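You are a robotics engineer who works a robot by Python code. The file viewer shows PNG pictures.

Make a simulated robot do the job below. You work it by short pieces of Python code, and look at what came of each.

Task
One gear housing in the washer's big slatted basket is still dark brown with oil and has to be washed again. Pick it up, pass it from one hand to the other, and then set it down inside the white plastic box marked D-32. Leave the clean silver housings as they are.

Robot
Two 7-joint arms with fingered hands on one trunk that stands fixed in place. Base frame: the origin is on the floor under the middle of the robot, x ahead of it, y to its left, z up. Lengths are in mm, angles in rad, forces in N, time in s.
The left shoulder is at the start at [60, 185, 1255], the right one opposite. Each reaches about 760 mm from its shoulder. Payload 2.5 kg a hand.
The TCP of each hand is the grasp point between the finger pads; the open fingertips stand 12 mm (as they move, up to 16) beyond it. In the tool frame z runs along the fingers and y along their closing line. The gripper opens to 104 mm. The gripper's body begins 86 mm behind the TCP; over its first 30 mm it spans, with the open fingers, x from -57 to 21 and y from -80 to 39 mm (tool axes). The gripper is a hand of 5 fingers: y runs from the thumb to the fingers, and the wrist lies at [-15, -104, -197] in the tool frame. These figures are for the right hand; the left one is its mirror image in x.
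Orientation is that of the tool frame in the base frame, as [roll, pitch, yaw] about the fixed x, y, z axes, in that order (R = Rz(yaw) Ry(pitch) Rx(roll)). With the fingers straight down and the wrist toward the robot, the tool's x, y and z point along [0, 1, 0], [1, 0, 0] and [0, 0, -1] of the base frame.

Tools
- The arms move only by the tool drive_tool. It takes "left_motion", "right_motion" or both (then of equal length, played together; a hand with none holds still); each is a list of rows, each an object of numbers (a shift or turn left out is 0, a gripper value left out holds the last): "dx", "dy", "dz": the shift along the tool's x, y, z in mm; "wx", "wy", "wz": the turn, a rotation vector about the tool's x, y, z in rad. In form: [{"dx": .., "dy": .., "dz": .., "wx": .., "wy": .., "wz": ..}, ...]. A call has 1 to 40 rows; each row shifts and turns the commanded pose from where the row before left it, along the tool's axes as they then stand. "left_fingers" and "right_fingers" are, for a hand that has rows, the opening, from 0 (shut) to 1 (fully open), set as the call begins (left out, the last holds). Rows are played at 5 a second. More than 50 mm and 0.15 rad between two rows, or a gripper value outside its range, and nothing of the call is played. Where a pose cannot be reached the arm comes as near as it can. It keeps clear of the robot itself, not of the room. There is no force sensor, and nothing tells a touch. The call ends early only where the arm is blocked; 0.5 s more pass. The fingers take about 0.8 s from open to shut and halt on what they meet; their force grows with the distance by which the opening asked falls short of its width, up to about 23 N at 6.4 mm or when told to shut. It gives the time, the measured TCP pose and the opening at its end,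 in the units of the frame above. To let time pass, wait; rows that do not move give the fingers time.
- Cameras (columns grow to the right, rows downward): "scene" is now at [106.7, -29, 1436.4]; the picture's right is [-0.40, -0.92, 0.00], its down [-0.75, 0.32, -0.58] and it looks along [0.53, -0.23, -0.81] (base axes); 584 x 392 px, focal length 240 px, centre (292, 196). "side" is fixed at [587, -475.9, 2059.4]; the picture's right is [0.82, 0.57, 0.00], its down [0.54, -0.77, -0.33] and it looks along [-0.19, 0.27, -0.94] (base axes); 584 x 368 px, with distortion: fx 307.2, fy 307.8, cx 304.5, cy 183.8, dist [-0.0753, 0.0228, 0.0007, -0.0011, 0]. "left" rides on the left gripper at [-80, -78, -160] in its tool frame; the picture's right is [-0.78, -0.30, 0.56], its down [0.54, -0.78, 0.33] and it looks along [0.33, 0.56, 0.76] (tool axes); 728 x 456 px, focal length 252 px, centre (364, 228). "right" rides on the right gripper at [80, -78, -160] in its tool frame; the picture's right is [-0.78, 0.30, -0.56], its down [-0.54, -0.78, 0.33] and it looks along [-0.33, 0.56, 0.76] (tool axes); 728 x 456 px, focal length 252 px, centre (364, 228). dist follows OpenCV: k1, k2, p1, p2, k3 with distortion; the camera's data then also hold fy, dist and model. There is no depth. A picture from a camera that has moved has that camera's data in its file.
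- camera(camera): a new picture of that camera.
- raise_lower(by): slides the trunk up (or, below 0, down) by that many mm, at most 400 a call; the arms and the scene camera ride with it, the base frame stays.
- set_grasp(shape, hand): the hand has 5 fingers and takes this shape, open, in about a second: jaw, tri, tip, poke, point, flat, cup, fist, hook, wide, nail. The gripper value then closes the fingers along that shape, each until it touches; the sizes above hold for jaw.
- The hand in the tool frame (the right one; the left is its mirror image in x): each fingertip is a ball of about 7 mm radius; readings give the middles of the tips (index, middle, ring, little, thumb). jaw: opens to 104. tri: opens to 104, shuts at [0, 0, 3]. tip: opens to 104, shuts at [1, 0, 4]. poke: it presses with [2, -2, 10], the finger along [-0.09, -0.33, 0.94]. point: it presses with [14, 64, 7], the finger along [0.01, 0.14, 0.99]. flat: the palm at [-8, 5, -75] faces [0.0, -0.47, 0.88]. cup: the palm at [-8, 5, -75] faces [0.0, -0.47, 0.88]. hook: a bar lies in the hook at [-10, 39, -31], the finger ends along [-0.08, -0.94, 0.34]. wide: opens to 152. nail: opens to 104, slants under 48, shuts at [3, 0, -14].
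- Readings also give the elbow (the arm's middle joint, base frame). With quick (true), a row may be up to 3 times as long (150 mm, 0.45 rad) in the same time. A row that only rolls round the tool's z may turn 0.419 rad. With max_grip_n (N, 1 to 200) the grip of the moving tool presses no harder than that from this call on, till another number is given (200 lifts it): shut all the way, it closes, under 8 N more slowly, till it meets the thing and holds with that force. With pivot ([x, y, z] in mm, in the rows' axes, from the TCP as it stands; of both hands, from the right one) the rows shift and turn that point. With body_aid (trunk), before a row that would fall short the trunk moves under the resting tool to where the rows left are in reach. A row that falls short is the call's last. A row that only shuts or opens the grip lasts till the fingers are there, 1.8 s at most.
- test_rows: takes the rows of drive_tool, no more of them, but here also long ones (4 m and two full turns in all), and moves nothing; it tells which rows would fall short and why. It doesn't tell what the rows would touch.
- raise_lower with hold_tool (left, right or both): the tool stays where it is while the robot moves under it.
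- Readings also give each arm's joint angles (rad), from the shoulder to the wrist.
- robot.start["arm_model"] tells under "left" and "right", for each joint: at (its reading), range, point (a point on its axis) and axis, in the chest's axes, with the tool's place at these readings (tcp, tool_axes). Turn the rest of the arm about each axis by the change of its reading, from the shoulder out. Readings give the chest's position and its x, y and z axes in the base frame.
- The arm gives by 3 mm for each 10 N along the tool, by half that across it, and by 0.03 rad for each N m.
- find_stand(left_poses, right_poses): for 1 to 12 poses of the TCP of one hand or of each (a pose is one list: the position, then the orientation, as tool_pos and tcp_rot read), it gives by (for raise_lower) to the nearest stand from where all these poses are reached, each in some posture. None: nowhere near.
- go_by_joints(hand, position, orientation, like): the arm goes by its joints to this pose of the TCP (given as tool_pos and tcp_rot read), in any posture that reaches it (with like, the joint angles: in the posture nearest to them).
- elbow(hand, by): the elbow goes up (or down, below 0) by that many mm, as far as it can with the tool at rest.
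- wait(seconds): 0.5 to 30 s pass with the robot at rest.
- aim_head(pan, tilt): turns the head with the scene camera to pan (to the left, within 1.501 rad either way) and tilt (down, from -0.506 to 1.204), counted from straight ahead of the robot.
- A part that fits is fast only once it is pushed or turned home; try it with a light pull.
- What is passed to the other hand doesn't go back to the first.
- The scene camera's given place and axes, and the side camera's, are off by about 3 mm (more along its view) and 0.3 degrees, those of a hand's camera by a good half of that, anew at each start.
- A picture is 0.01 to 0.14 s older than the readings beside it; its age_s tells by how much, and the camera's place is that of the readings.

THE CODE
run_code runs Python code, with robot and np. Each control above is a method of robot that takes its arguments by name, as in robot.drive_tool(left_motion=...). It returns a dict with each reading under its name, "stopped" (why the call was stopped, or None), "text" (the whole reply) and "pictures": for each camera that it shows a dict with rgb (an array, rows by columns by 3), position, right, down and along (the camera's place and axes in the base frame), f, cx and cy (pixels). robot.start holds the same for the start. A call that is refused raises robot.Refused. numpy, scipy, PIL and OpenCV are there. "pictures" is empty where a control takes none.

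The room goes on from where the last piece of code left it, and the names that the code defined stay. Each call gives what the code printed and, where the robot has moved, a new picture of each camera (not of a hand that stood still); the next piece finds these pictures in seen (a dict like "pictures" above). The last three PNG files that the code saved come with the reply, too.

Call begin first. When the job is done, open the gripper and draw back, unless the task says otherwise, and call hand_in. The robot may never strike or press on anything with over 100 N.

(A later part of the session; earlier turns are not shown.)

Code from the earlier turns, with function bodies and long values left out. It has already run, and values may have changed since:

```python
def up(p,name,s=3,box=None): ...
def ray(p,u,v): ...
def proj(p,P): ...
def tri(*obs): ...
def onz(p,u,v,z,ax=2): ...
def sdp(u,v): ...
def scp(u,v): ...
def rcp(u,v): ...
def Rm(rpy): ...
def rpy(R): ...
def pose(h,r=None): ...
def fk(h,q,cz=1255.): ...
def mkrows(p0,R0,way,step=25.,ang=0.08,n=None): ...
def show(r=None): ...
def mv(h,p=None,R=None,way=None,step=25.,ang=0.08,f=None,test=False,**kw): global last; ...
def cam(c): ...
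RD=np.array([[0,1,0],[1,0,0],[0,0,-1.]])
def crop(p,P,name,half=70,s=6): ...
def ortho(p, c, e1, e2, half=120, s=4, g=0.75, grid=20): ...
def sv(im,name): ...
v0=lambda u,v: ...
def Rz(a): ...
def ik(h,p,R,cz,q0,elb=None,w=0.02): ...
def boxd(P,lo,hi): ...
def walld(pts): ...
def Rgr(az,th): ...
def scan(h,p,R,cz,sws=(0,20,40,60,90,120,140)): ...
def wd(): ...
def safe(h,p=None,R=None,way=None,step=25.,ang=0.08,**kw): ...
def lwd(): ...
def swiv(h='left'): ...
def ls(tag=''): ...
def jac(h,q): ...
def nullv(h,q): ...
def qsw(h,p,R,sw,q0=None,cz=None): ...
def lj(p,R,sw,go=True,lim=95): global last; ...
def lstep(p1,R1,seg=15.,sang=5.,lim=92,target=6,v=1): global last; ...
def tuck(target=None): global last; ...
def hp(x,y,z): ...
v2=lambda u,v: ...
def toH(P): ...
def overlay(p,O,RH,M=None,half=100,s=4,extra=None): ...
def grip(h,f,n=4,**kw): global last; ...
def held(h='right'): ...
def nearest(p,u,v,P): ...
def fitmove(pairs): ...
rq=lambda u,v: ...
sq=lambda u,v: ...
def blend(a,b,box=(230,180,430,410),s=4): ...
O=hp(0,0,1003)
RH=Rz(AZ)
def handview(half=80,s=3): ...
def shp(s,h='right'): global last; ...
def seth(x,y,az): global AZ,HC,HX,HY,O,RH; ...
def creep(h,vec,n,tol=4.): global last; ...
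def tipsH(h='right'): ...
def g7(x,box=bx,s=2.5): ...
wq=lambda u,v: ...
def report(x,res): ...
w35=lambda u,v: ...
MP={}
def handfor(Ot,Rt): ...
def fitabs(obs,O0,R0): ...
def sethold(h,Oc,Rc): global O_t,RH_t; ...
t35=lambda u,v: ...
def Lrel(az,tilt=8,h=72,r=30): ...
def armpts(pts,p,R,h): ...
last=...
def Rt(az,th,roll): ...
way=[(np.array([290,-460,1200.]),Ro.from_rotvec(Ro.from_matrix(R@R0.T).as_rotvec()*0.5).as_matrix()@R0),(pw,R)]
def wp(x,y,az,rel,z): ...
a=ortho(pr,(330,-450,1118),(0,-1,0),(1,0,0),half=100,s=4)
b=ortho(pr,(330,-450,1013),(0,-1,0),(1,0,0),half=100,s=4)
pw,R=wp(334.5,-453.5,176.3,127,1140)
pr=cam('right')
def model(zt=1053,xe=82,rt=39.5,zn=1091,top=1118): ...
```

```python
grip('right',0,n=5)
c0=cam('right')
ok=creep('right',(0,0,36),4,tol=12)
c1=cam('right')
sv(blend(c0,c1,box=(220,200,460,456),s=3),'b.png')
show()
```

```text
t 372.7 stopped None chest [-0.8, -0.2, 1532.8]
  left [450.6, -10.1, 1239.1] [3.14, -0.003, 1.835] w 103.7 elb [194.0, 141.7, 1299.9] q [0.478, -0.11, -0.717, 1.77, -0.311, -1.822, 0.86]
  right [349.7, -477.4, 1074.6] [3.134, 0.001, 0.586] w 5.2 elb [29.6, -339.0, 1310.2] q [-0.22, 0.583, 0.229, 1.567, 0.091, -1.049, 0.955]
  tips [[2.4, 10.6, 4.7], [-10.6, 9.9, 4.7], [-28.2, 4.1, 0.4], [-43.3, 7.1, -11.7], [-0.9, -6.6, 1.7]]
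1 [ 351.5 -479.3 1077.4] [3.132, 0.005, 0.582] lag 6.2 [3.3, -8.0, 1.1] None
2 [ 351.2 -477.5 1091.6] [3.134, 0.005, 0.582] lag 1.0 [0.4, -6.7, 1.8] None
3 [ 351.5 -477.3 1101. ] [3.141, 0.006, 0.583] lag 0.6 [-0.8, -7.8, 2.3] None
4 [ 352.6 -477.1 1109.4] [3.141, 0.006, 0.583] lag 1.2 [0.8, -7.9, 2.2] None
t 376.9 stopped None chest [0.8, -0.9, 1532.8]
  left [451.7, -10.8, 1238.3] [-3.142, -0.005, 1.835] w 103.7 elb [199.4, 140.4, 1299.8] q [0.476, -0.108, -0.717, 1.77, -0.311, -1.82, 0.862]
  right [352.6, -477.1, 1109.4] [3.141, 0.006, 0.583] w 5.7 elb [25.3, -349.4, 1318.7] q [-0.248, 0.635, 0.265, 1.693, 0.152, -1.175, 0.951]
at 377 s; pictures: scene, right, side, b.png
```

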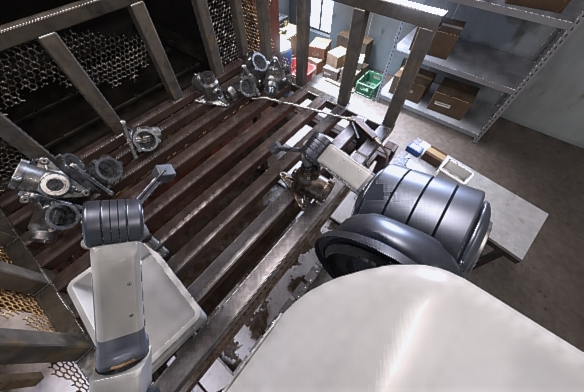

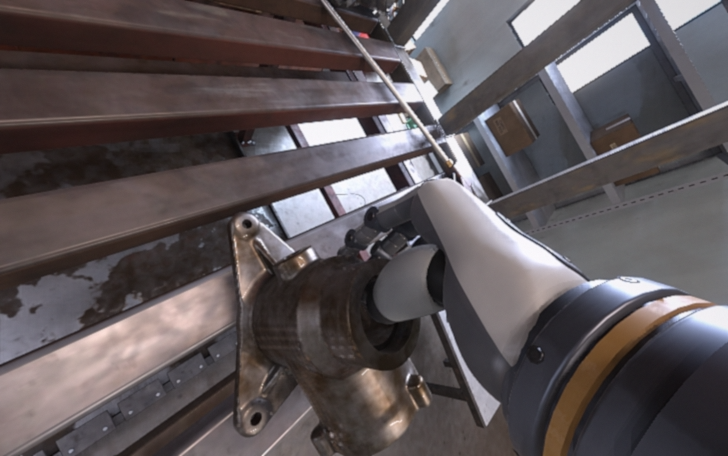

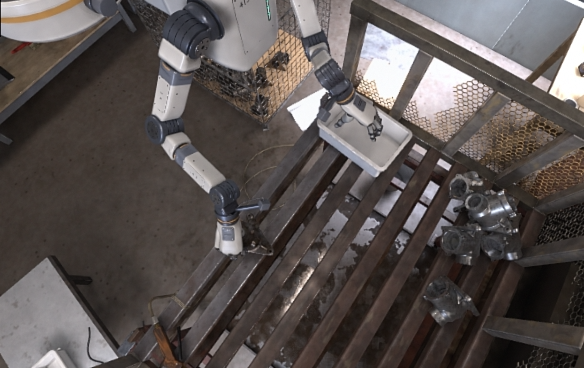

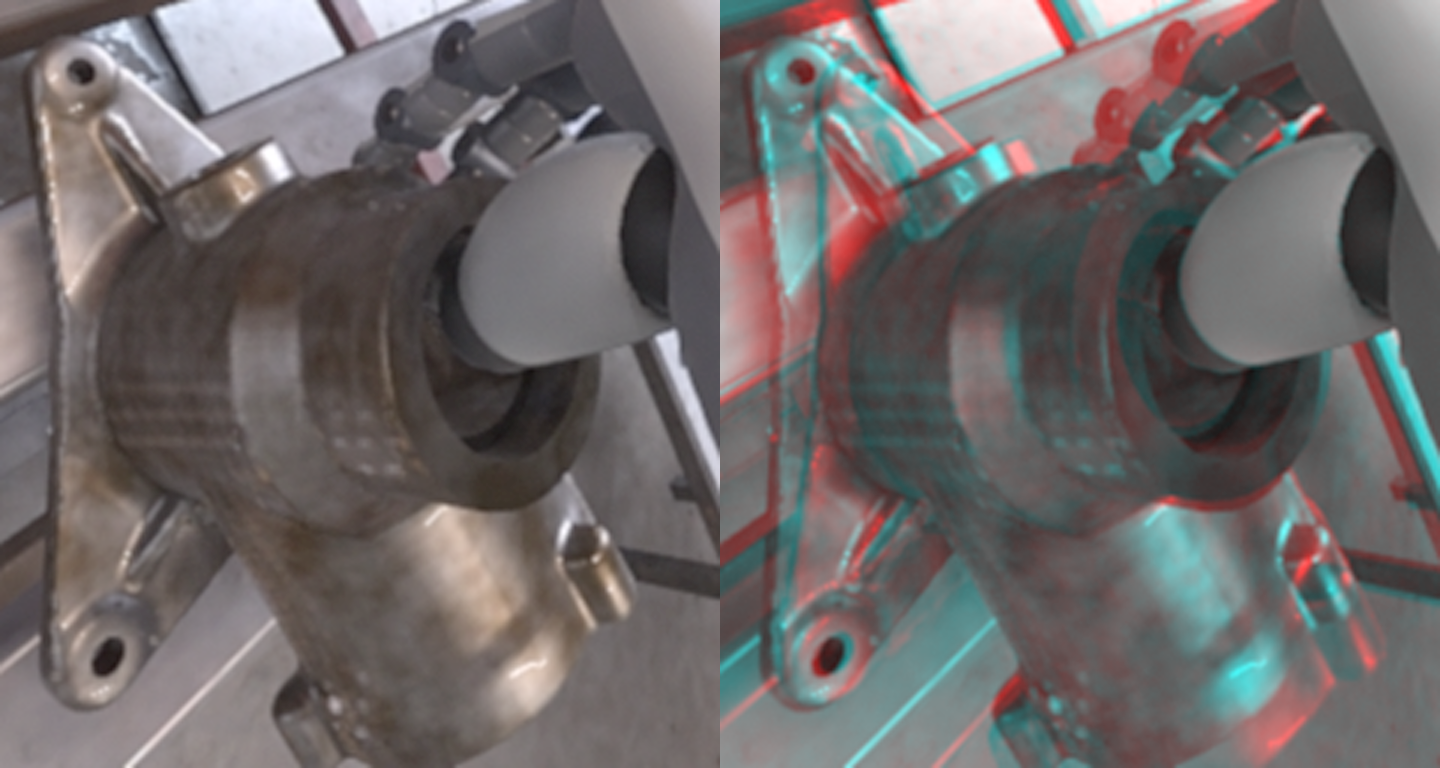

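```python
print(MP)
ok=creep('right',(0,0,18),2,tol=12)
c2=cam('right');s2=cam('side');h2=cam('scene')
sv(blend(c1,c2,box=(220,200,460,456),s=3),'b.png')
u,v=proj(s2,O+[0,0,90])[0];bx=(int(u)-50,int(v)-50,int(u)+50,int(v)+50);print(bx);up(s2,'s.png',8,bx)
u,v=proj(h2,O+[0,0,90])[0];bx=(int(u)-50,int(v)-50,int(u)+50,int(v)+50);print(bx);up(h2,'h.png',8,bx)
```

```text
{'B': array([-88.91580597,  -1.24968029,  10.19826479]), 'A': array([ 39.55826619, -63.06954748,  11.20248118]), 'N': array([  0.75367021,  -1.63358346, 113.95853312]), 'L': array([60.80207715, 10.38401913, 98.55267502]), 'C': array([38.5, 62. , 11. ])}
1 [ 352.1 -477.3 1118.1] [-3.14, 0.005, 0.583] lag 0.3 [-0.7, -7.3, 2.1] None
2 [ 352.9 -477.5 1128.9] [-3.141, 0.008, 0.586] lag -1.5 [1.5, -8.0, 2.4] None
(193, 187, 293, 287)
(258, 127, 358, 227)
at 379 s; pictures: scene, right, side, b.png, s.png, h.png
```

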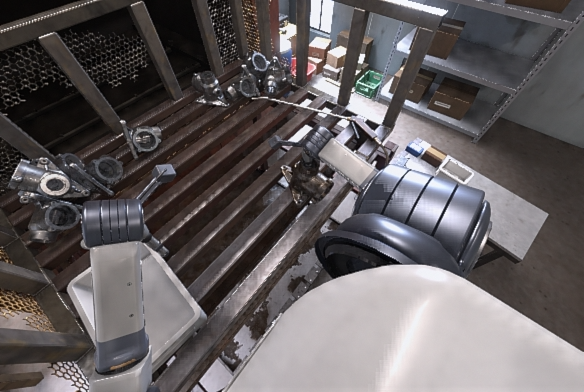

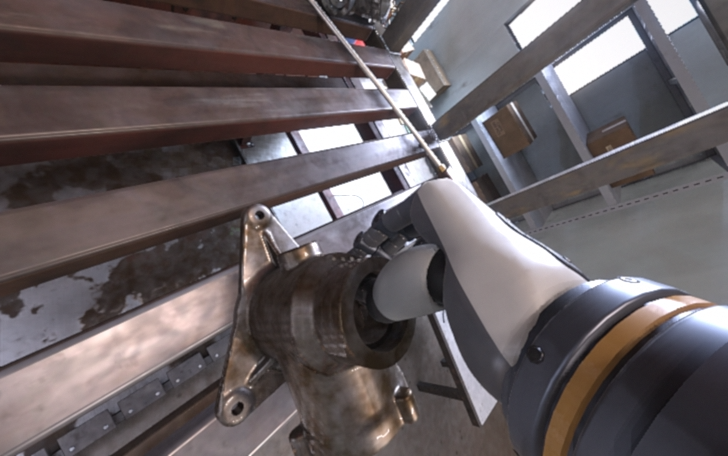

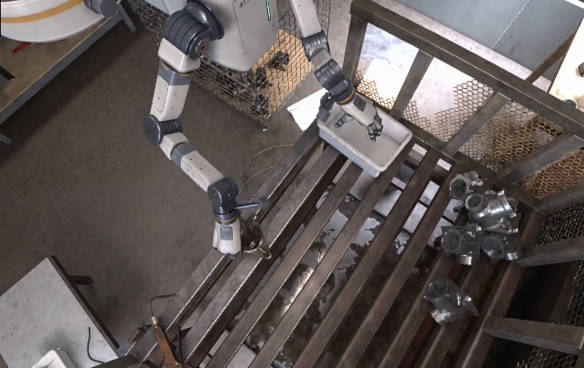

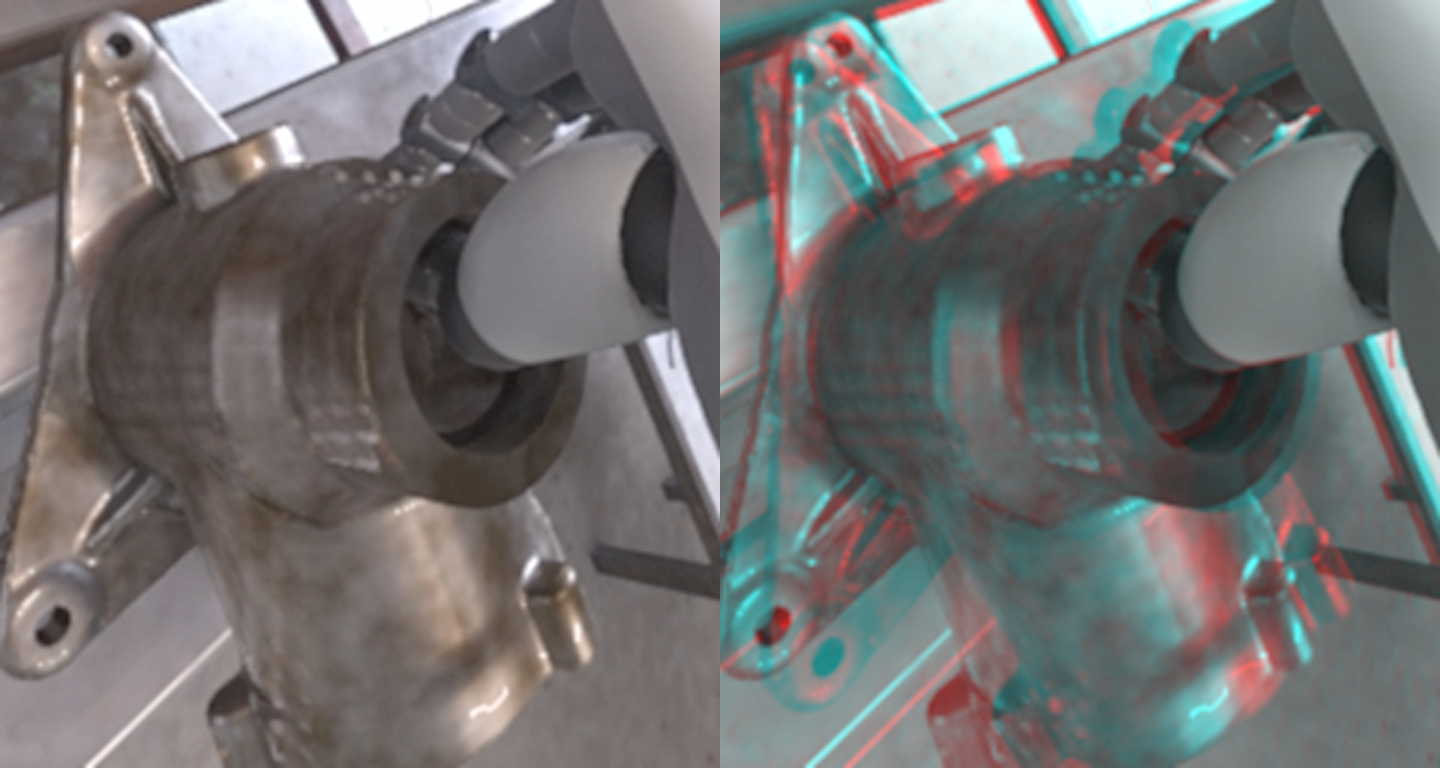

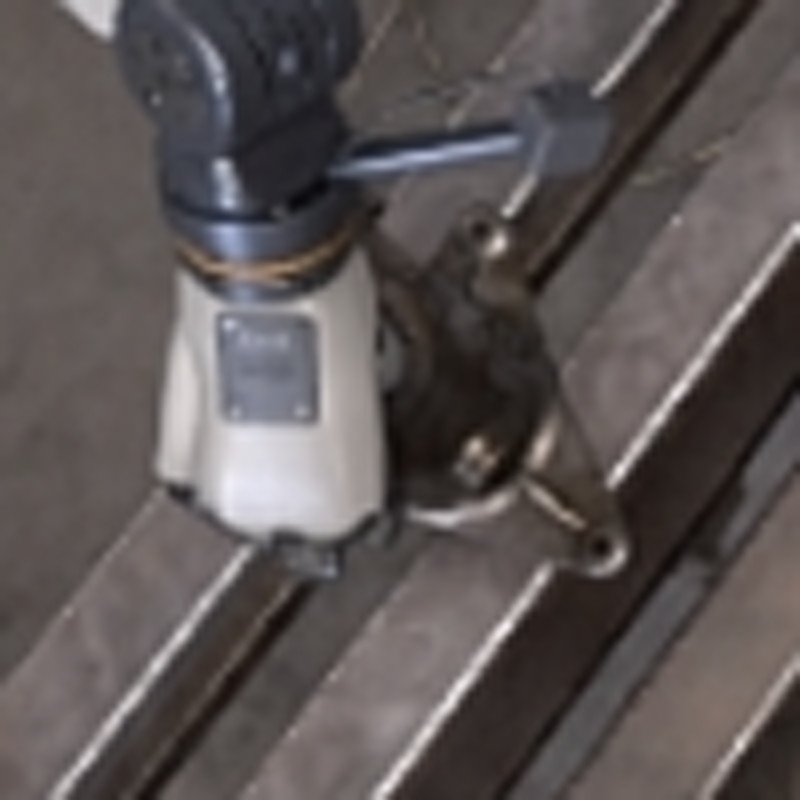

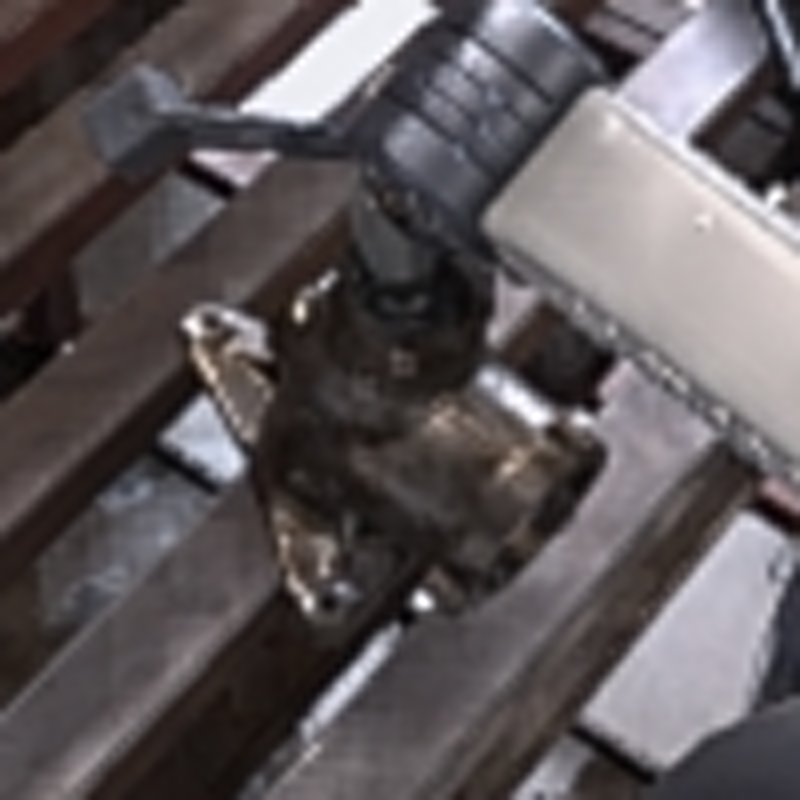

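```python
obs=[('B',c2,(259.3,214.7),1),('A',c2,(237.3,408.3),1),('N',c2,(379.3,311.7),.7),('L',c2,(401.7,392.7),.7),
('A',s2,(252.9,215.6),.4),('B',s2,(268,255.25),.4),('B',h2,(284.25,167.5),.5),('A',h2,(298.9,201.75),.5)]
Oc,Rc=fitabs(obs,O+[0,0,45],RH)
sethold('right',Oc,Rc)
sv(overlay(c2,Oc,Rc,half=120,s=3),'ov.png')
```

```text
O [ 346.7 -444.1 1051.7] rpy [ -5.3   6.9 174. ] res [1.1 0.6 0.9 1.2 1.6 1.8 1.1 0.4]
   B [ 444.5 -454.4 1063.6]
   A [ 312.8 -370.4 1053.1]
   C [ 299.7 -509.2 1040.4]
   mouth [ 264.3 -436.4 1052.7]
   neck [ 331.9 -453.1 1165.3]
tcp in housing [-18.9  25.5  78.2]
origin 216 216 s 3
at 379 s; pictures: ov.png
```

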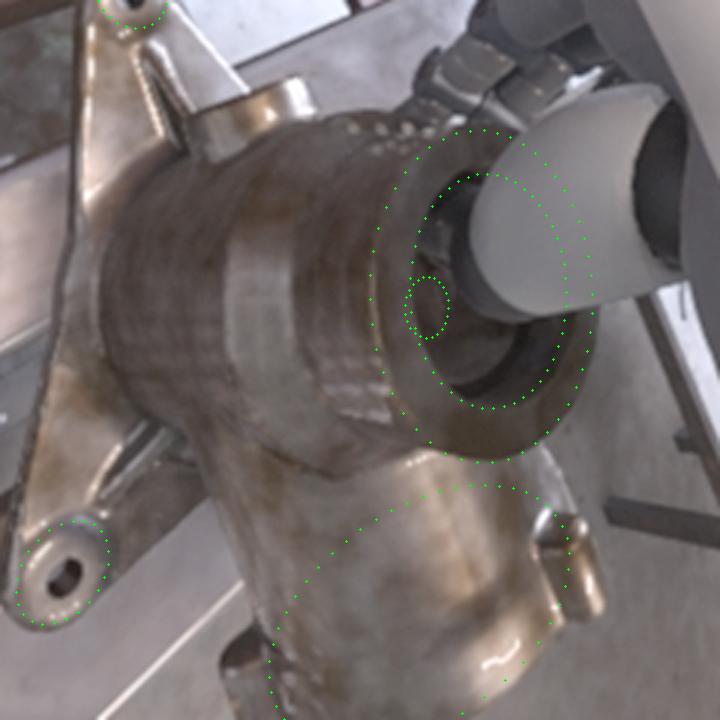

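```python
lstep((455,70,1245),Rz(22)@RD,seg=14,sang=5,lim=82)
c3=cam('right');sv(blend(c2,c3,box=(220,200,460,456),s=3),'b.png')
Ot=np.array([433,-155,1045.]);Rt_=Rz(264)
pe,Re=handfor(Ot,Rt_);print(pe,np.degrees(rpy(Re)))
p0,R0=pose('right')
Rl=Rz(264-174)@R0
print(mv('right',pe+[0,0,5],Rl,step=12,ang=0.05,test=True)['text'] if False else '')
rows=mkrows(p0,R0,[(pe+[0,0,5],Rl),(pe,Re),(pe-[0,0,45],Re)],step=40,ang=0.15);print(robot.test_rows(right_motion=rows)['text'])
```

```text
1 [451.4, 2.3, 1239.9] yaw 16 elb [200.6, 157.6, 1302.4] sw 14>17 wall 114>98 1532.2
2 [452.3, 17.5, 1241.4] yaw 17 elb [194.6, 159.7, 1299.8] sw 12>15 wall 116>100 1532.5
3 [455.1, 29.9, 1240.1] yaw 18 elb [200.2, 174.2, 1301.7] sw 15>19 wall 100>82 1532.5
4 [453.0, 45.0, 1243.2] yaw 20 elb [189.0, 171.2, 1295.7] sw 13>15 wall 102>90 1533.5
5 [454.5, 55.8, 1243.5] yaw 21 elb [184.7, 172.7, 1295.1] sw 10>13 wall 108>94 1533.6
6 [454.2, 71.1, 1243.5] yaw 22 elb [183.7, 181.1, 1290.1] sw 13>14 wall 94>90 1533.6
end 388.6 [454.3, 70.8, 1243.6] [-3.141, 0.003, 1.952] elb [167.8, 147.3, 1288.4] sw 4 wall 122 [0.347, -0.101, -0.452, 1.929, -0.415, -1.808, 0.656] 1533.6 None
[ 460.371423   -138.91131455 1123.18909263] [-179.6367792     9.11943241  123.29715419]

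every row is in reach
right fingertips at the last pose, as now bent (base frame): [[469.0, -131.0, 1076.0], [476.0, -144.0, 1080.0], [478.0, -161.0, 1086.0], [490.0, -170.0, 1099.0], [455.0, -145.0, 1079.0]]
at 389 s; pictures: scene, left, side, b.png
```

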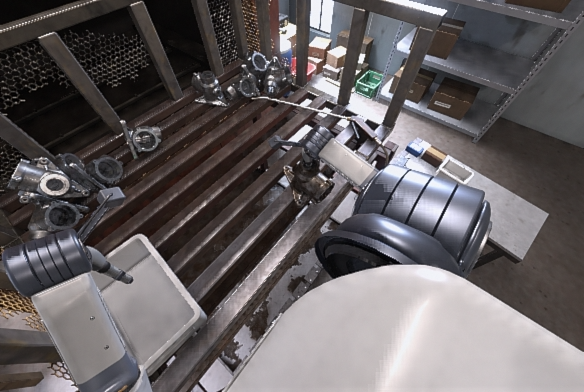

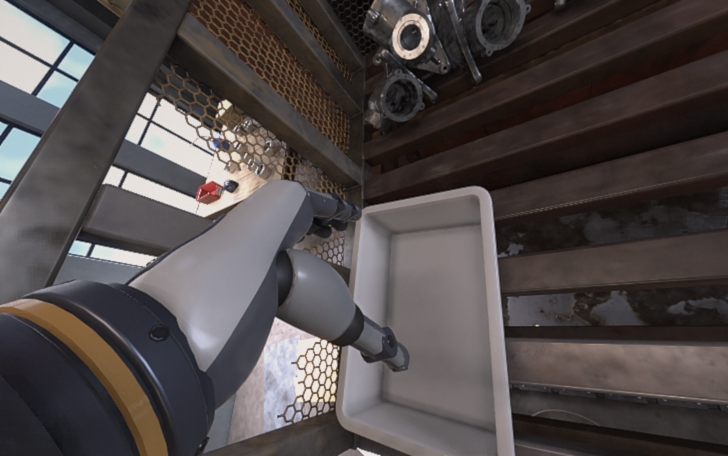

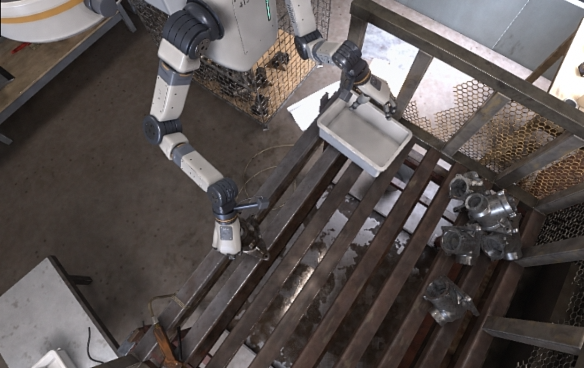

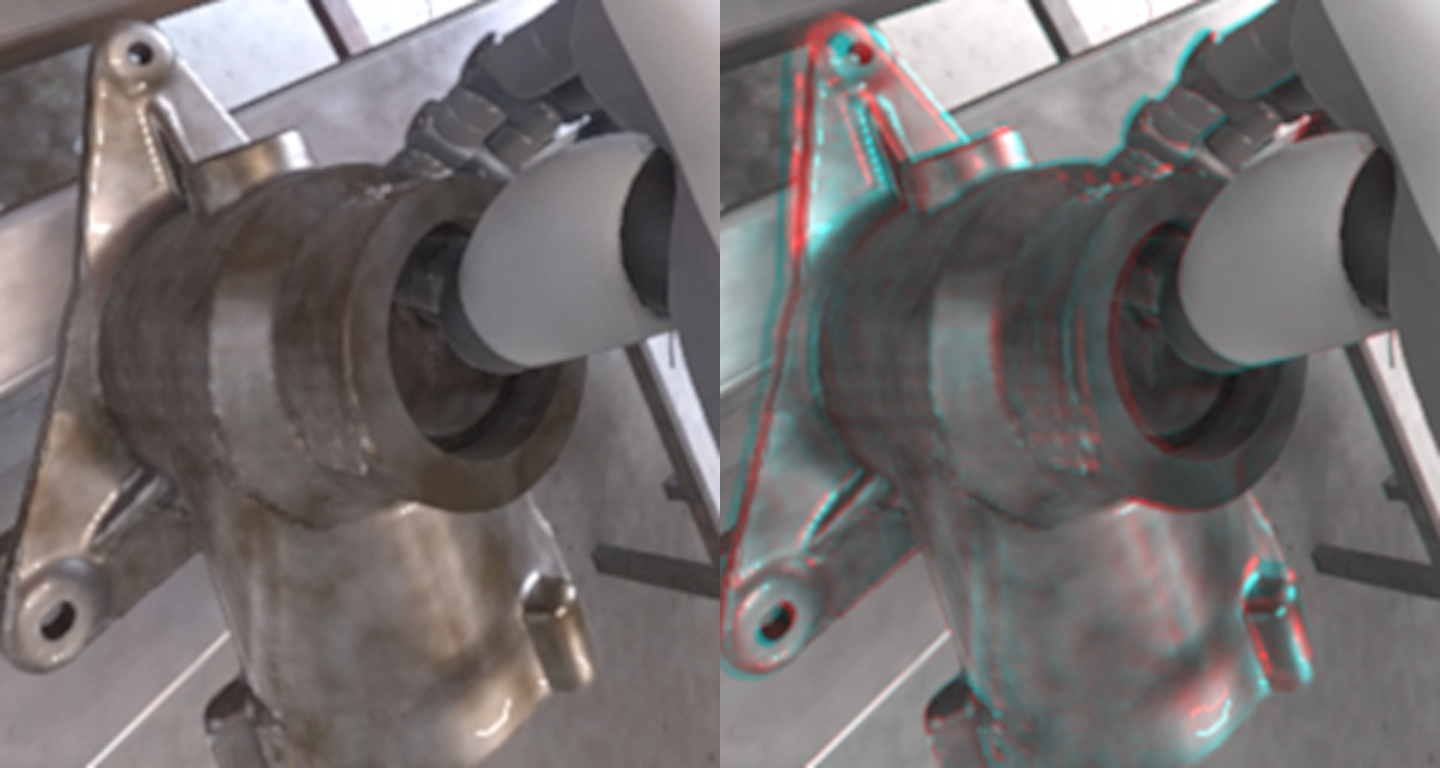

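```python
p0,R0=pose('right')
pm=np.array([425,-310,1125.]);Rm_=Rz(45)@R0
mv('right',pm,Rm_,step=12,ang=0.055)
c4=cam('right');sv(blend(c3,c4,box=(220,200,460,456),s=3),'b.png')
print(last['right_fingertips'])
```

```text
t 392.3 stopped None chest [0.8, -0.3, 1532.6]
  left [454.4, 71.4, 1243.6] [-3.141, 0.003, 1.953] w 103.7 elb [167.8, 147.3, 1288.4] q [0.346, -0.099, -0.456, 1.929, -0.417, -1.808, 0.66]
  right [426.3, -310.6, 1128.1] [3.139, -0.001, 1.367] w 5.5 elb [63.4, -355.0, 1324.2] q [-0.072, 0.695, -0.108, 1.838, 0.37, -1.061, 0.529]
[[4.6, 9.9, 4.5], [-10.0, 9.3, 3.2], [-26.8, 1.2, -1.8], [-43.3, 7.1, -11.7], [0.6, -8.3, 2.3]]
at 392 s; pictures: scene, right, side, b.png
```

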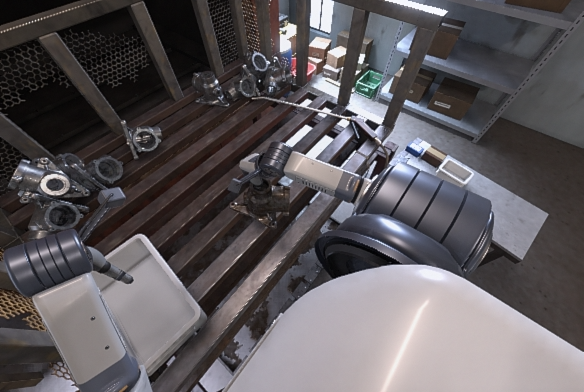

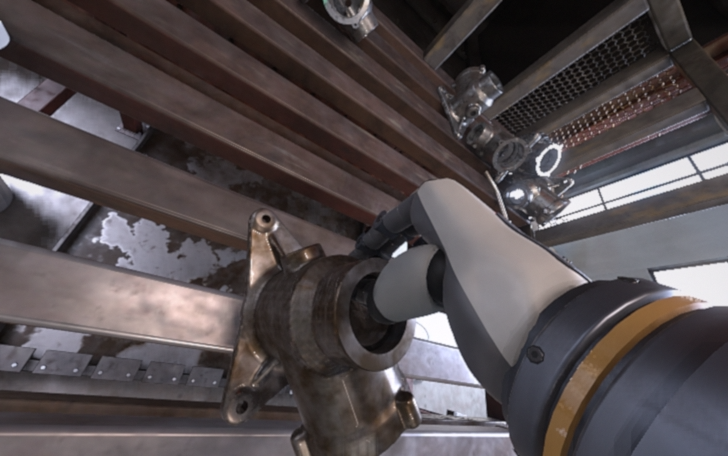

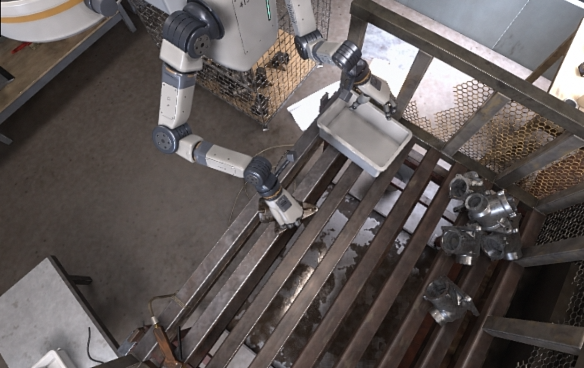

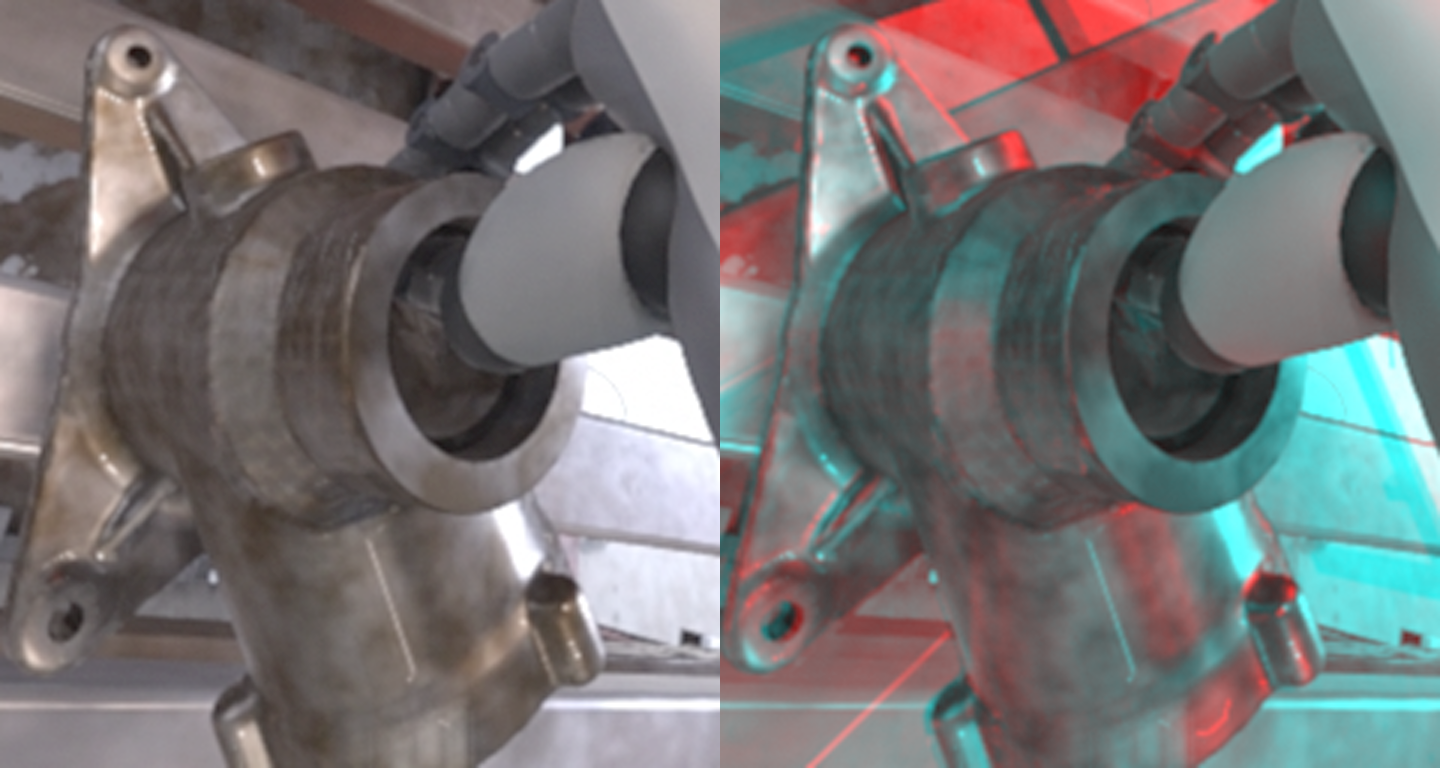

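```python
mv('right',pe+[0,0,3],Rl,step=12,ang=0.055)
c5=cam('right');s5=cam('side');h5=cam('scene');l5=cam('left')
sv(blend(c4,c5,box=(220,200,460,456),s=3),'b.png')
Oc,Rc=held()
u,v=proj(h5,Oc+[0,0,40])[0];bx=(int(u)-50,int(v)-50,int(u)+50,int(v)+50);print(bx);up(h5,'h.png',8,bx)
u,v=proj(s5,Oc+[0,0,40])[0];bx=(int(u)-50,int(v)-50,int(u)+50,int(v)+50);print(bx);up(s5,'s.png',8,bx)
```

```text
t 395.9 stopped None chest [0.9, 0.1, 1532.1]
  left [454.0, 71.1, 1243.7] [-3.141, 0.003, 1.953] w 103.7 elb [167.8, 147.3, 1288.4] q [0.347, -0.099, -0.456, 1.93, -0.417, -1.81, 0.66]
  right [460.5, -138.3, 1125.2] [-3.138, 0.005, 2.157] w 5.7 elb [146.1, -322.8, 1317.8] q [0.316, 0.583, -0.548, 1.681, 0.702, -1.009, -0.084]
(166, 180, 266, 280)
(272, 128, 372, 228)
at 396 s; pictures: scene, right, side, b.png, h.png, s.png
```

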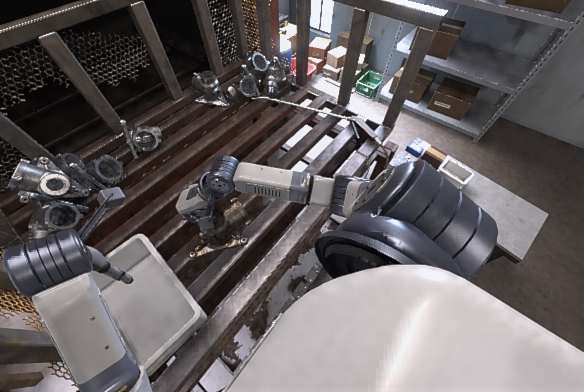

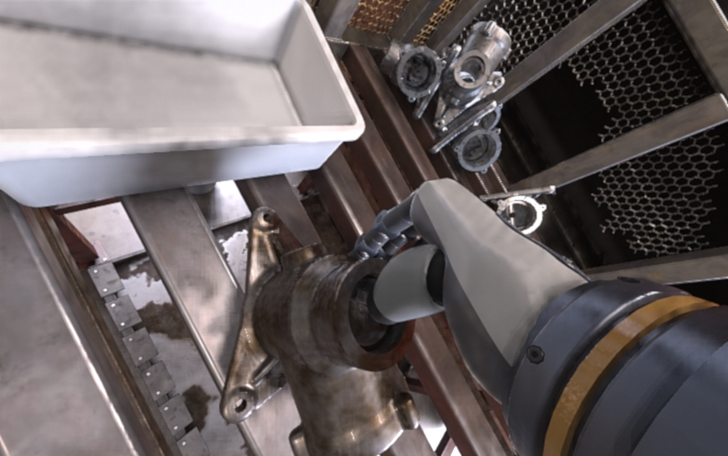

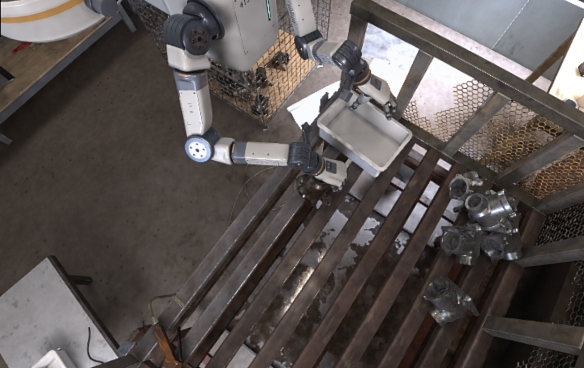

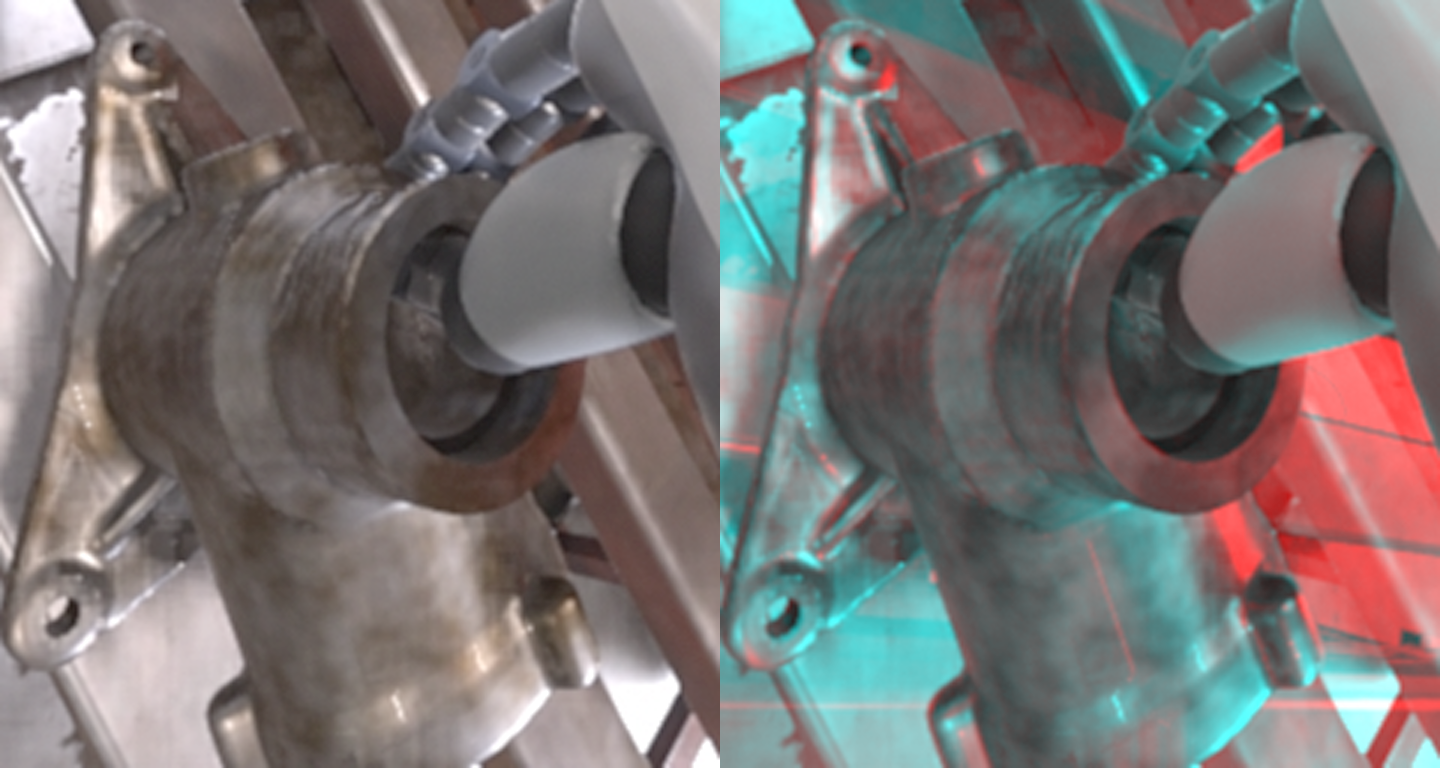

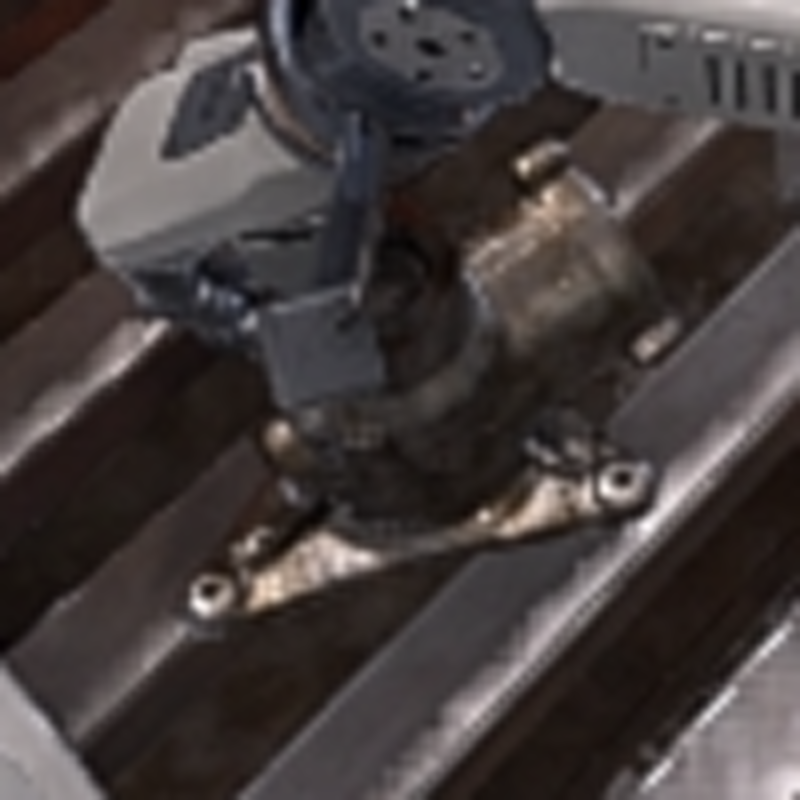

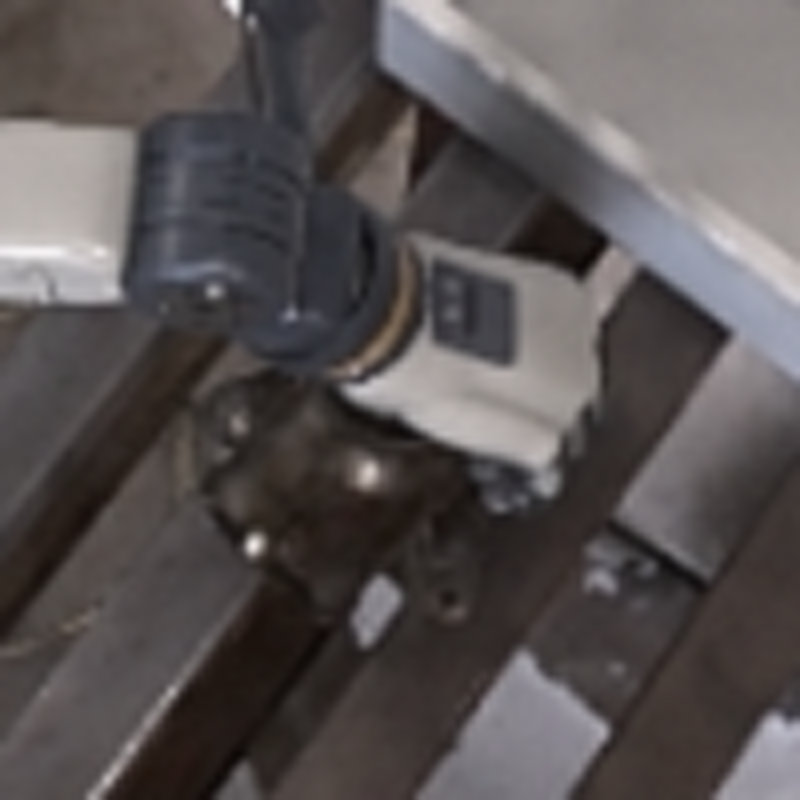

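```python
def px(u,v,x0,y0,s): return (x0+u/s,y0+v/s)
obs=[('B',c5,px(141,54,220,200,3),1),('A',c5,px(60,613,220,200,3),1),('N',c5,px(470,342,220,200,3),.7),('L',c5,px(548,592,220,200,3),.7),
('C',s5,px(450,599,272,128,8),.4),('B',h5,px(211,591,166,180,8),.5),('A',h5,px(622,479,166,180,8),.5)]
Oc,Rc=fitabs(obs,Oc,Rc);sethold('right',Oc,Rc)
a_=ortho(h5,(433,-155,1000),(0,-1,0),(1,0,0),half=140,s=2.5)
b_=ortho(c5,(433,-155,1000),(0,-1,0),(1,0,0),half=140,s=2.5)
sv(np.hstack([a_,b_]),'o.png')
```

```text
O [ 428.8 -145.9 1046.6] rpy [ -2.4   5.8 -97.7] res [0.2 0.3 0.7 0.8 0.8 0.4 0.6]
   B [ 442.   -48.3 1056.6]
   A [ 354.  -177.2 1045.3]
   C [ 492.7 -195.4 1039.5]
   mouth [ 418.2 -227.9 1049.2]
   neck [ 431.9 -158.1 1160.9]
tcp in housing [-19.7  27.2  78.2]
at 396 s; pictures: o.png
```

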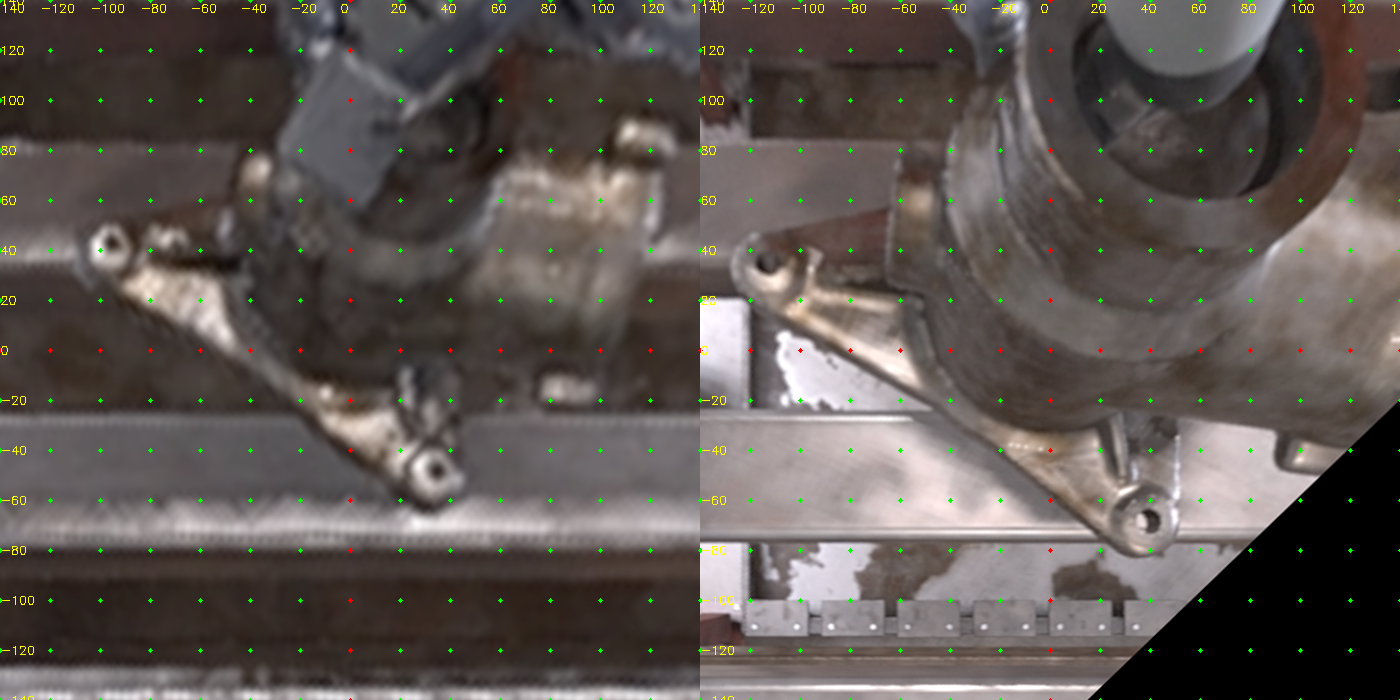

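```python
pe,Re=handfor((439,-155,1025),Rz(264))
print(pe,np.degrees(rpy(Re)))
mv('right',pe,Re,step=6,ang=0.03)
c6=cam('right')
ok=creep('right',(0,0,-32),8,tol=3.2)
c7=cam('right')
sv(blend(c6,c7,box=(220,200,460,456),s=3),'b.png')
```

```text
[ 468.09559514 -138.22826261 1103.23120728] [-177.7180601     6.21853547  125.29890394]
t 397.0 stopped None chest [1.0, 0.1, 1532.1]
  left [454.1, 71.1, 1243.7] [-3.141, 0.003, 1.953] w 103.7 elb [167.8, 147.3, 1288.4] q [0.347, -0.099, -0.456, 1.93, -0.417, -1.81, 0.66]
  right [466.8, -138.1, 1102.3] [-3.103, 0.105, 2.187] w 5.6 elb [154.6, -312.0, 1311.0] q [0.339, 0.536, -0.611, 1.613, 0.574, -0.988, -0.094]
1 [ 467.7 -138.7 1098.9] [-3.103, 0.105, 2.187] lag 0.6 [0.6, -8.3, 2.3] None
2 [ 467.6 -138.5 1095.2] [-3.103, 0.105, 2.187] lag 0.9 [0.6, -8.3, 2.3] None
3 [ 466.8 -139.1 1091. ] [-3.103, 0.105, 2.187] lag 0.7 [0.6, -8.3, 2.3] None
4 [ 468.6 -138.4 1086.6] [-3.103, 0.105, 2.187] lag 0.3 [0.6, -8.3, 2.3] None
5 [ 467.2 -139.4 1082.1] [-3.103, 0.105, 2.187] lag -0.2 [0.6, -8.3, 2.3] None
6 [ 467.9 -137.6 1080.3] [-3.103, 0.106, 2.187] lag 2.0 [-0.3, -9.4, 1.7] None
7 [ 468.7 -137.6 1078.8] [-3.105, 0.108, 2.188] lag 4.5 [-0.3, -9.4, 1.7] None
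at 402 s; pictures: scene, right, side, b.png
```

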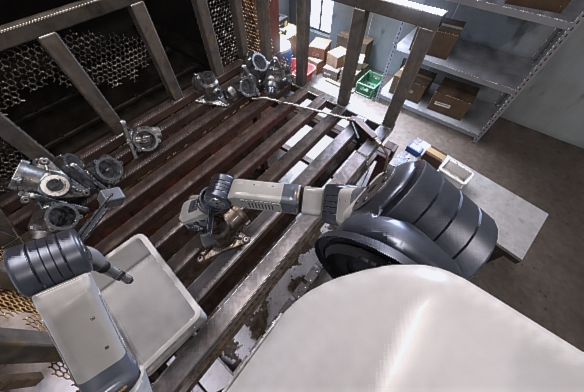

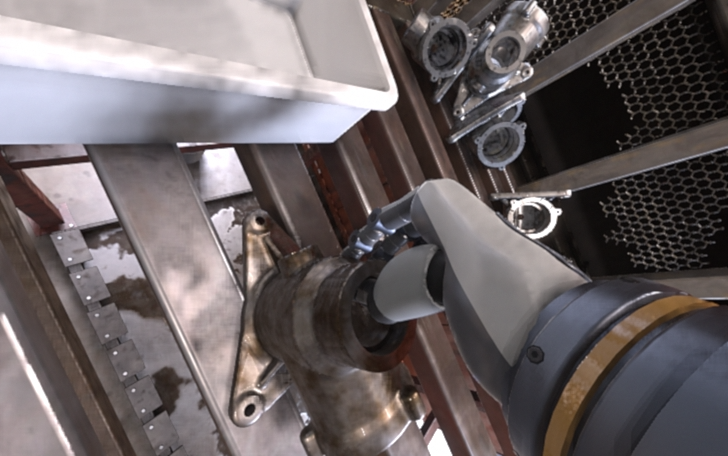

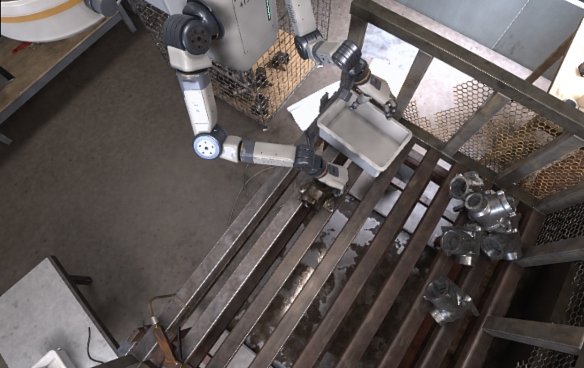

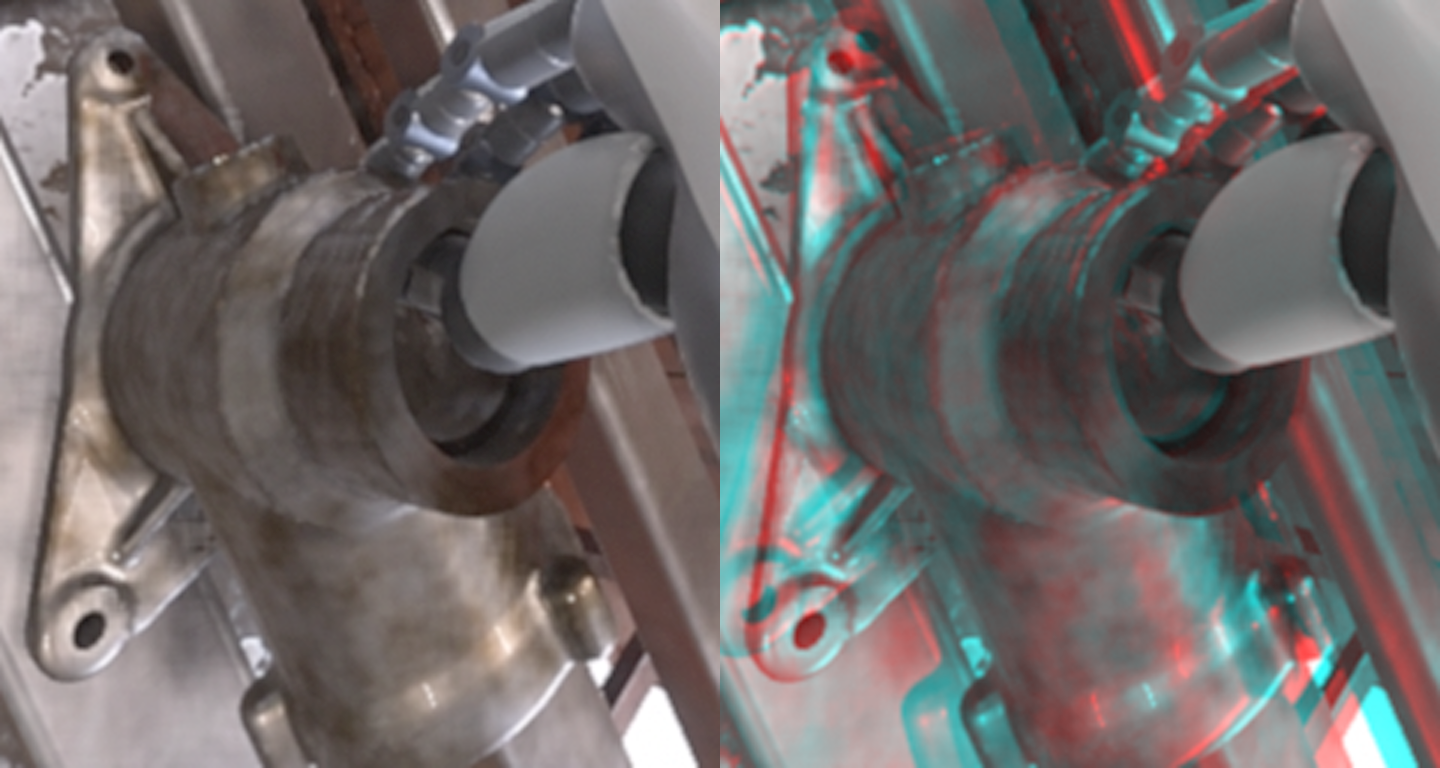

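```python
h7=cam('scene');s7=cam('side')
Oc,Rc=held()
obs=[('B',c7,px(121,62,220,200,3),1),('A',c7,px(89,630,220,200,3),1),('N',c7,px(476,348,220,200,3),.7),('L',c7,px(567,576,220,200,3),.7)]
Oc,Rc=fitabs(obs,Oc,Rc)
a_=ortho(h7,(439,-155,1010),(0,-1,0),(1,0,0),half=140,s=2.5)
b_=ortho(c7,(439,-155,1010),(0,-1,0),(1,0,0),half=140,s=2.5)
sv(np.hstack([a_,b_]),'o.png')
```

```text
O [ 441.  -153.7 1002.7] rpy [  0.7  -0.3 -91.2] res [0.1 0.3 0.5 0.7]
   B [ 443.1  -54.7 1002.2]
   A [ 370.2 -193.2 1002.1]
   C [ 510.2 -196.1 1003.7]
   mouth [ 439.2 -235.6 1014.1]
   neck [ 439.7 -153.  1117.7]
at 402 s; pictures: o.png
```

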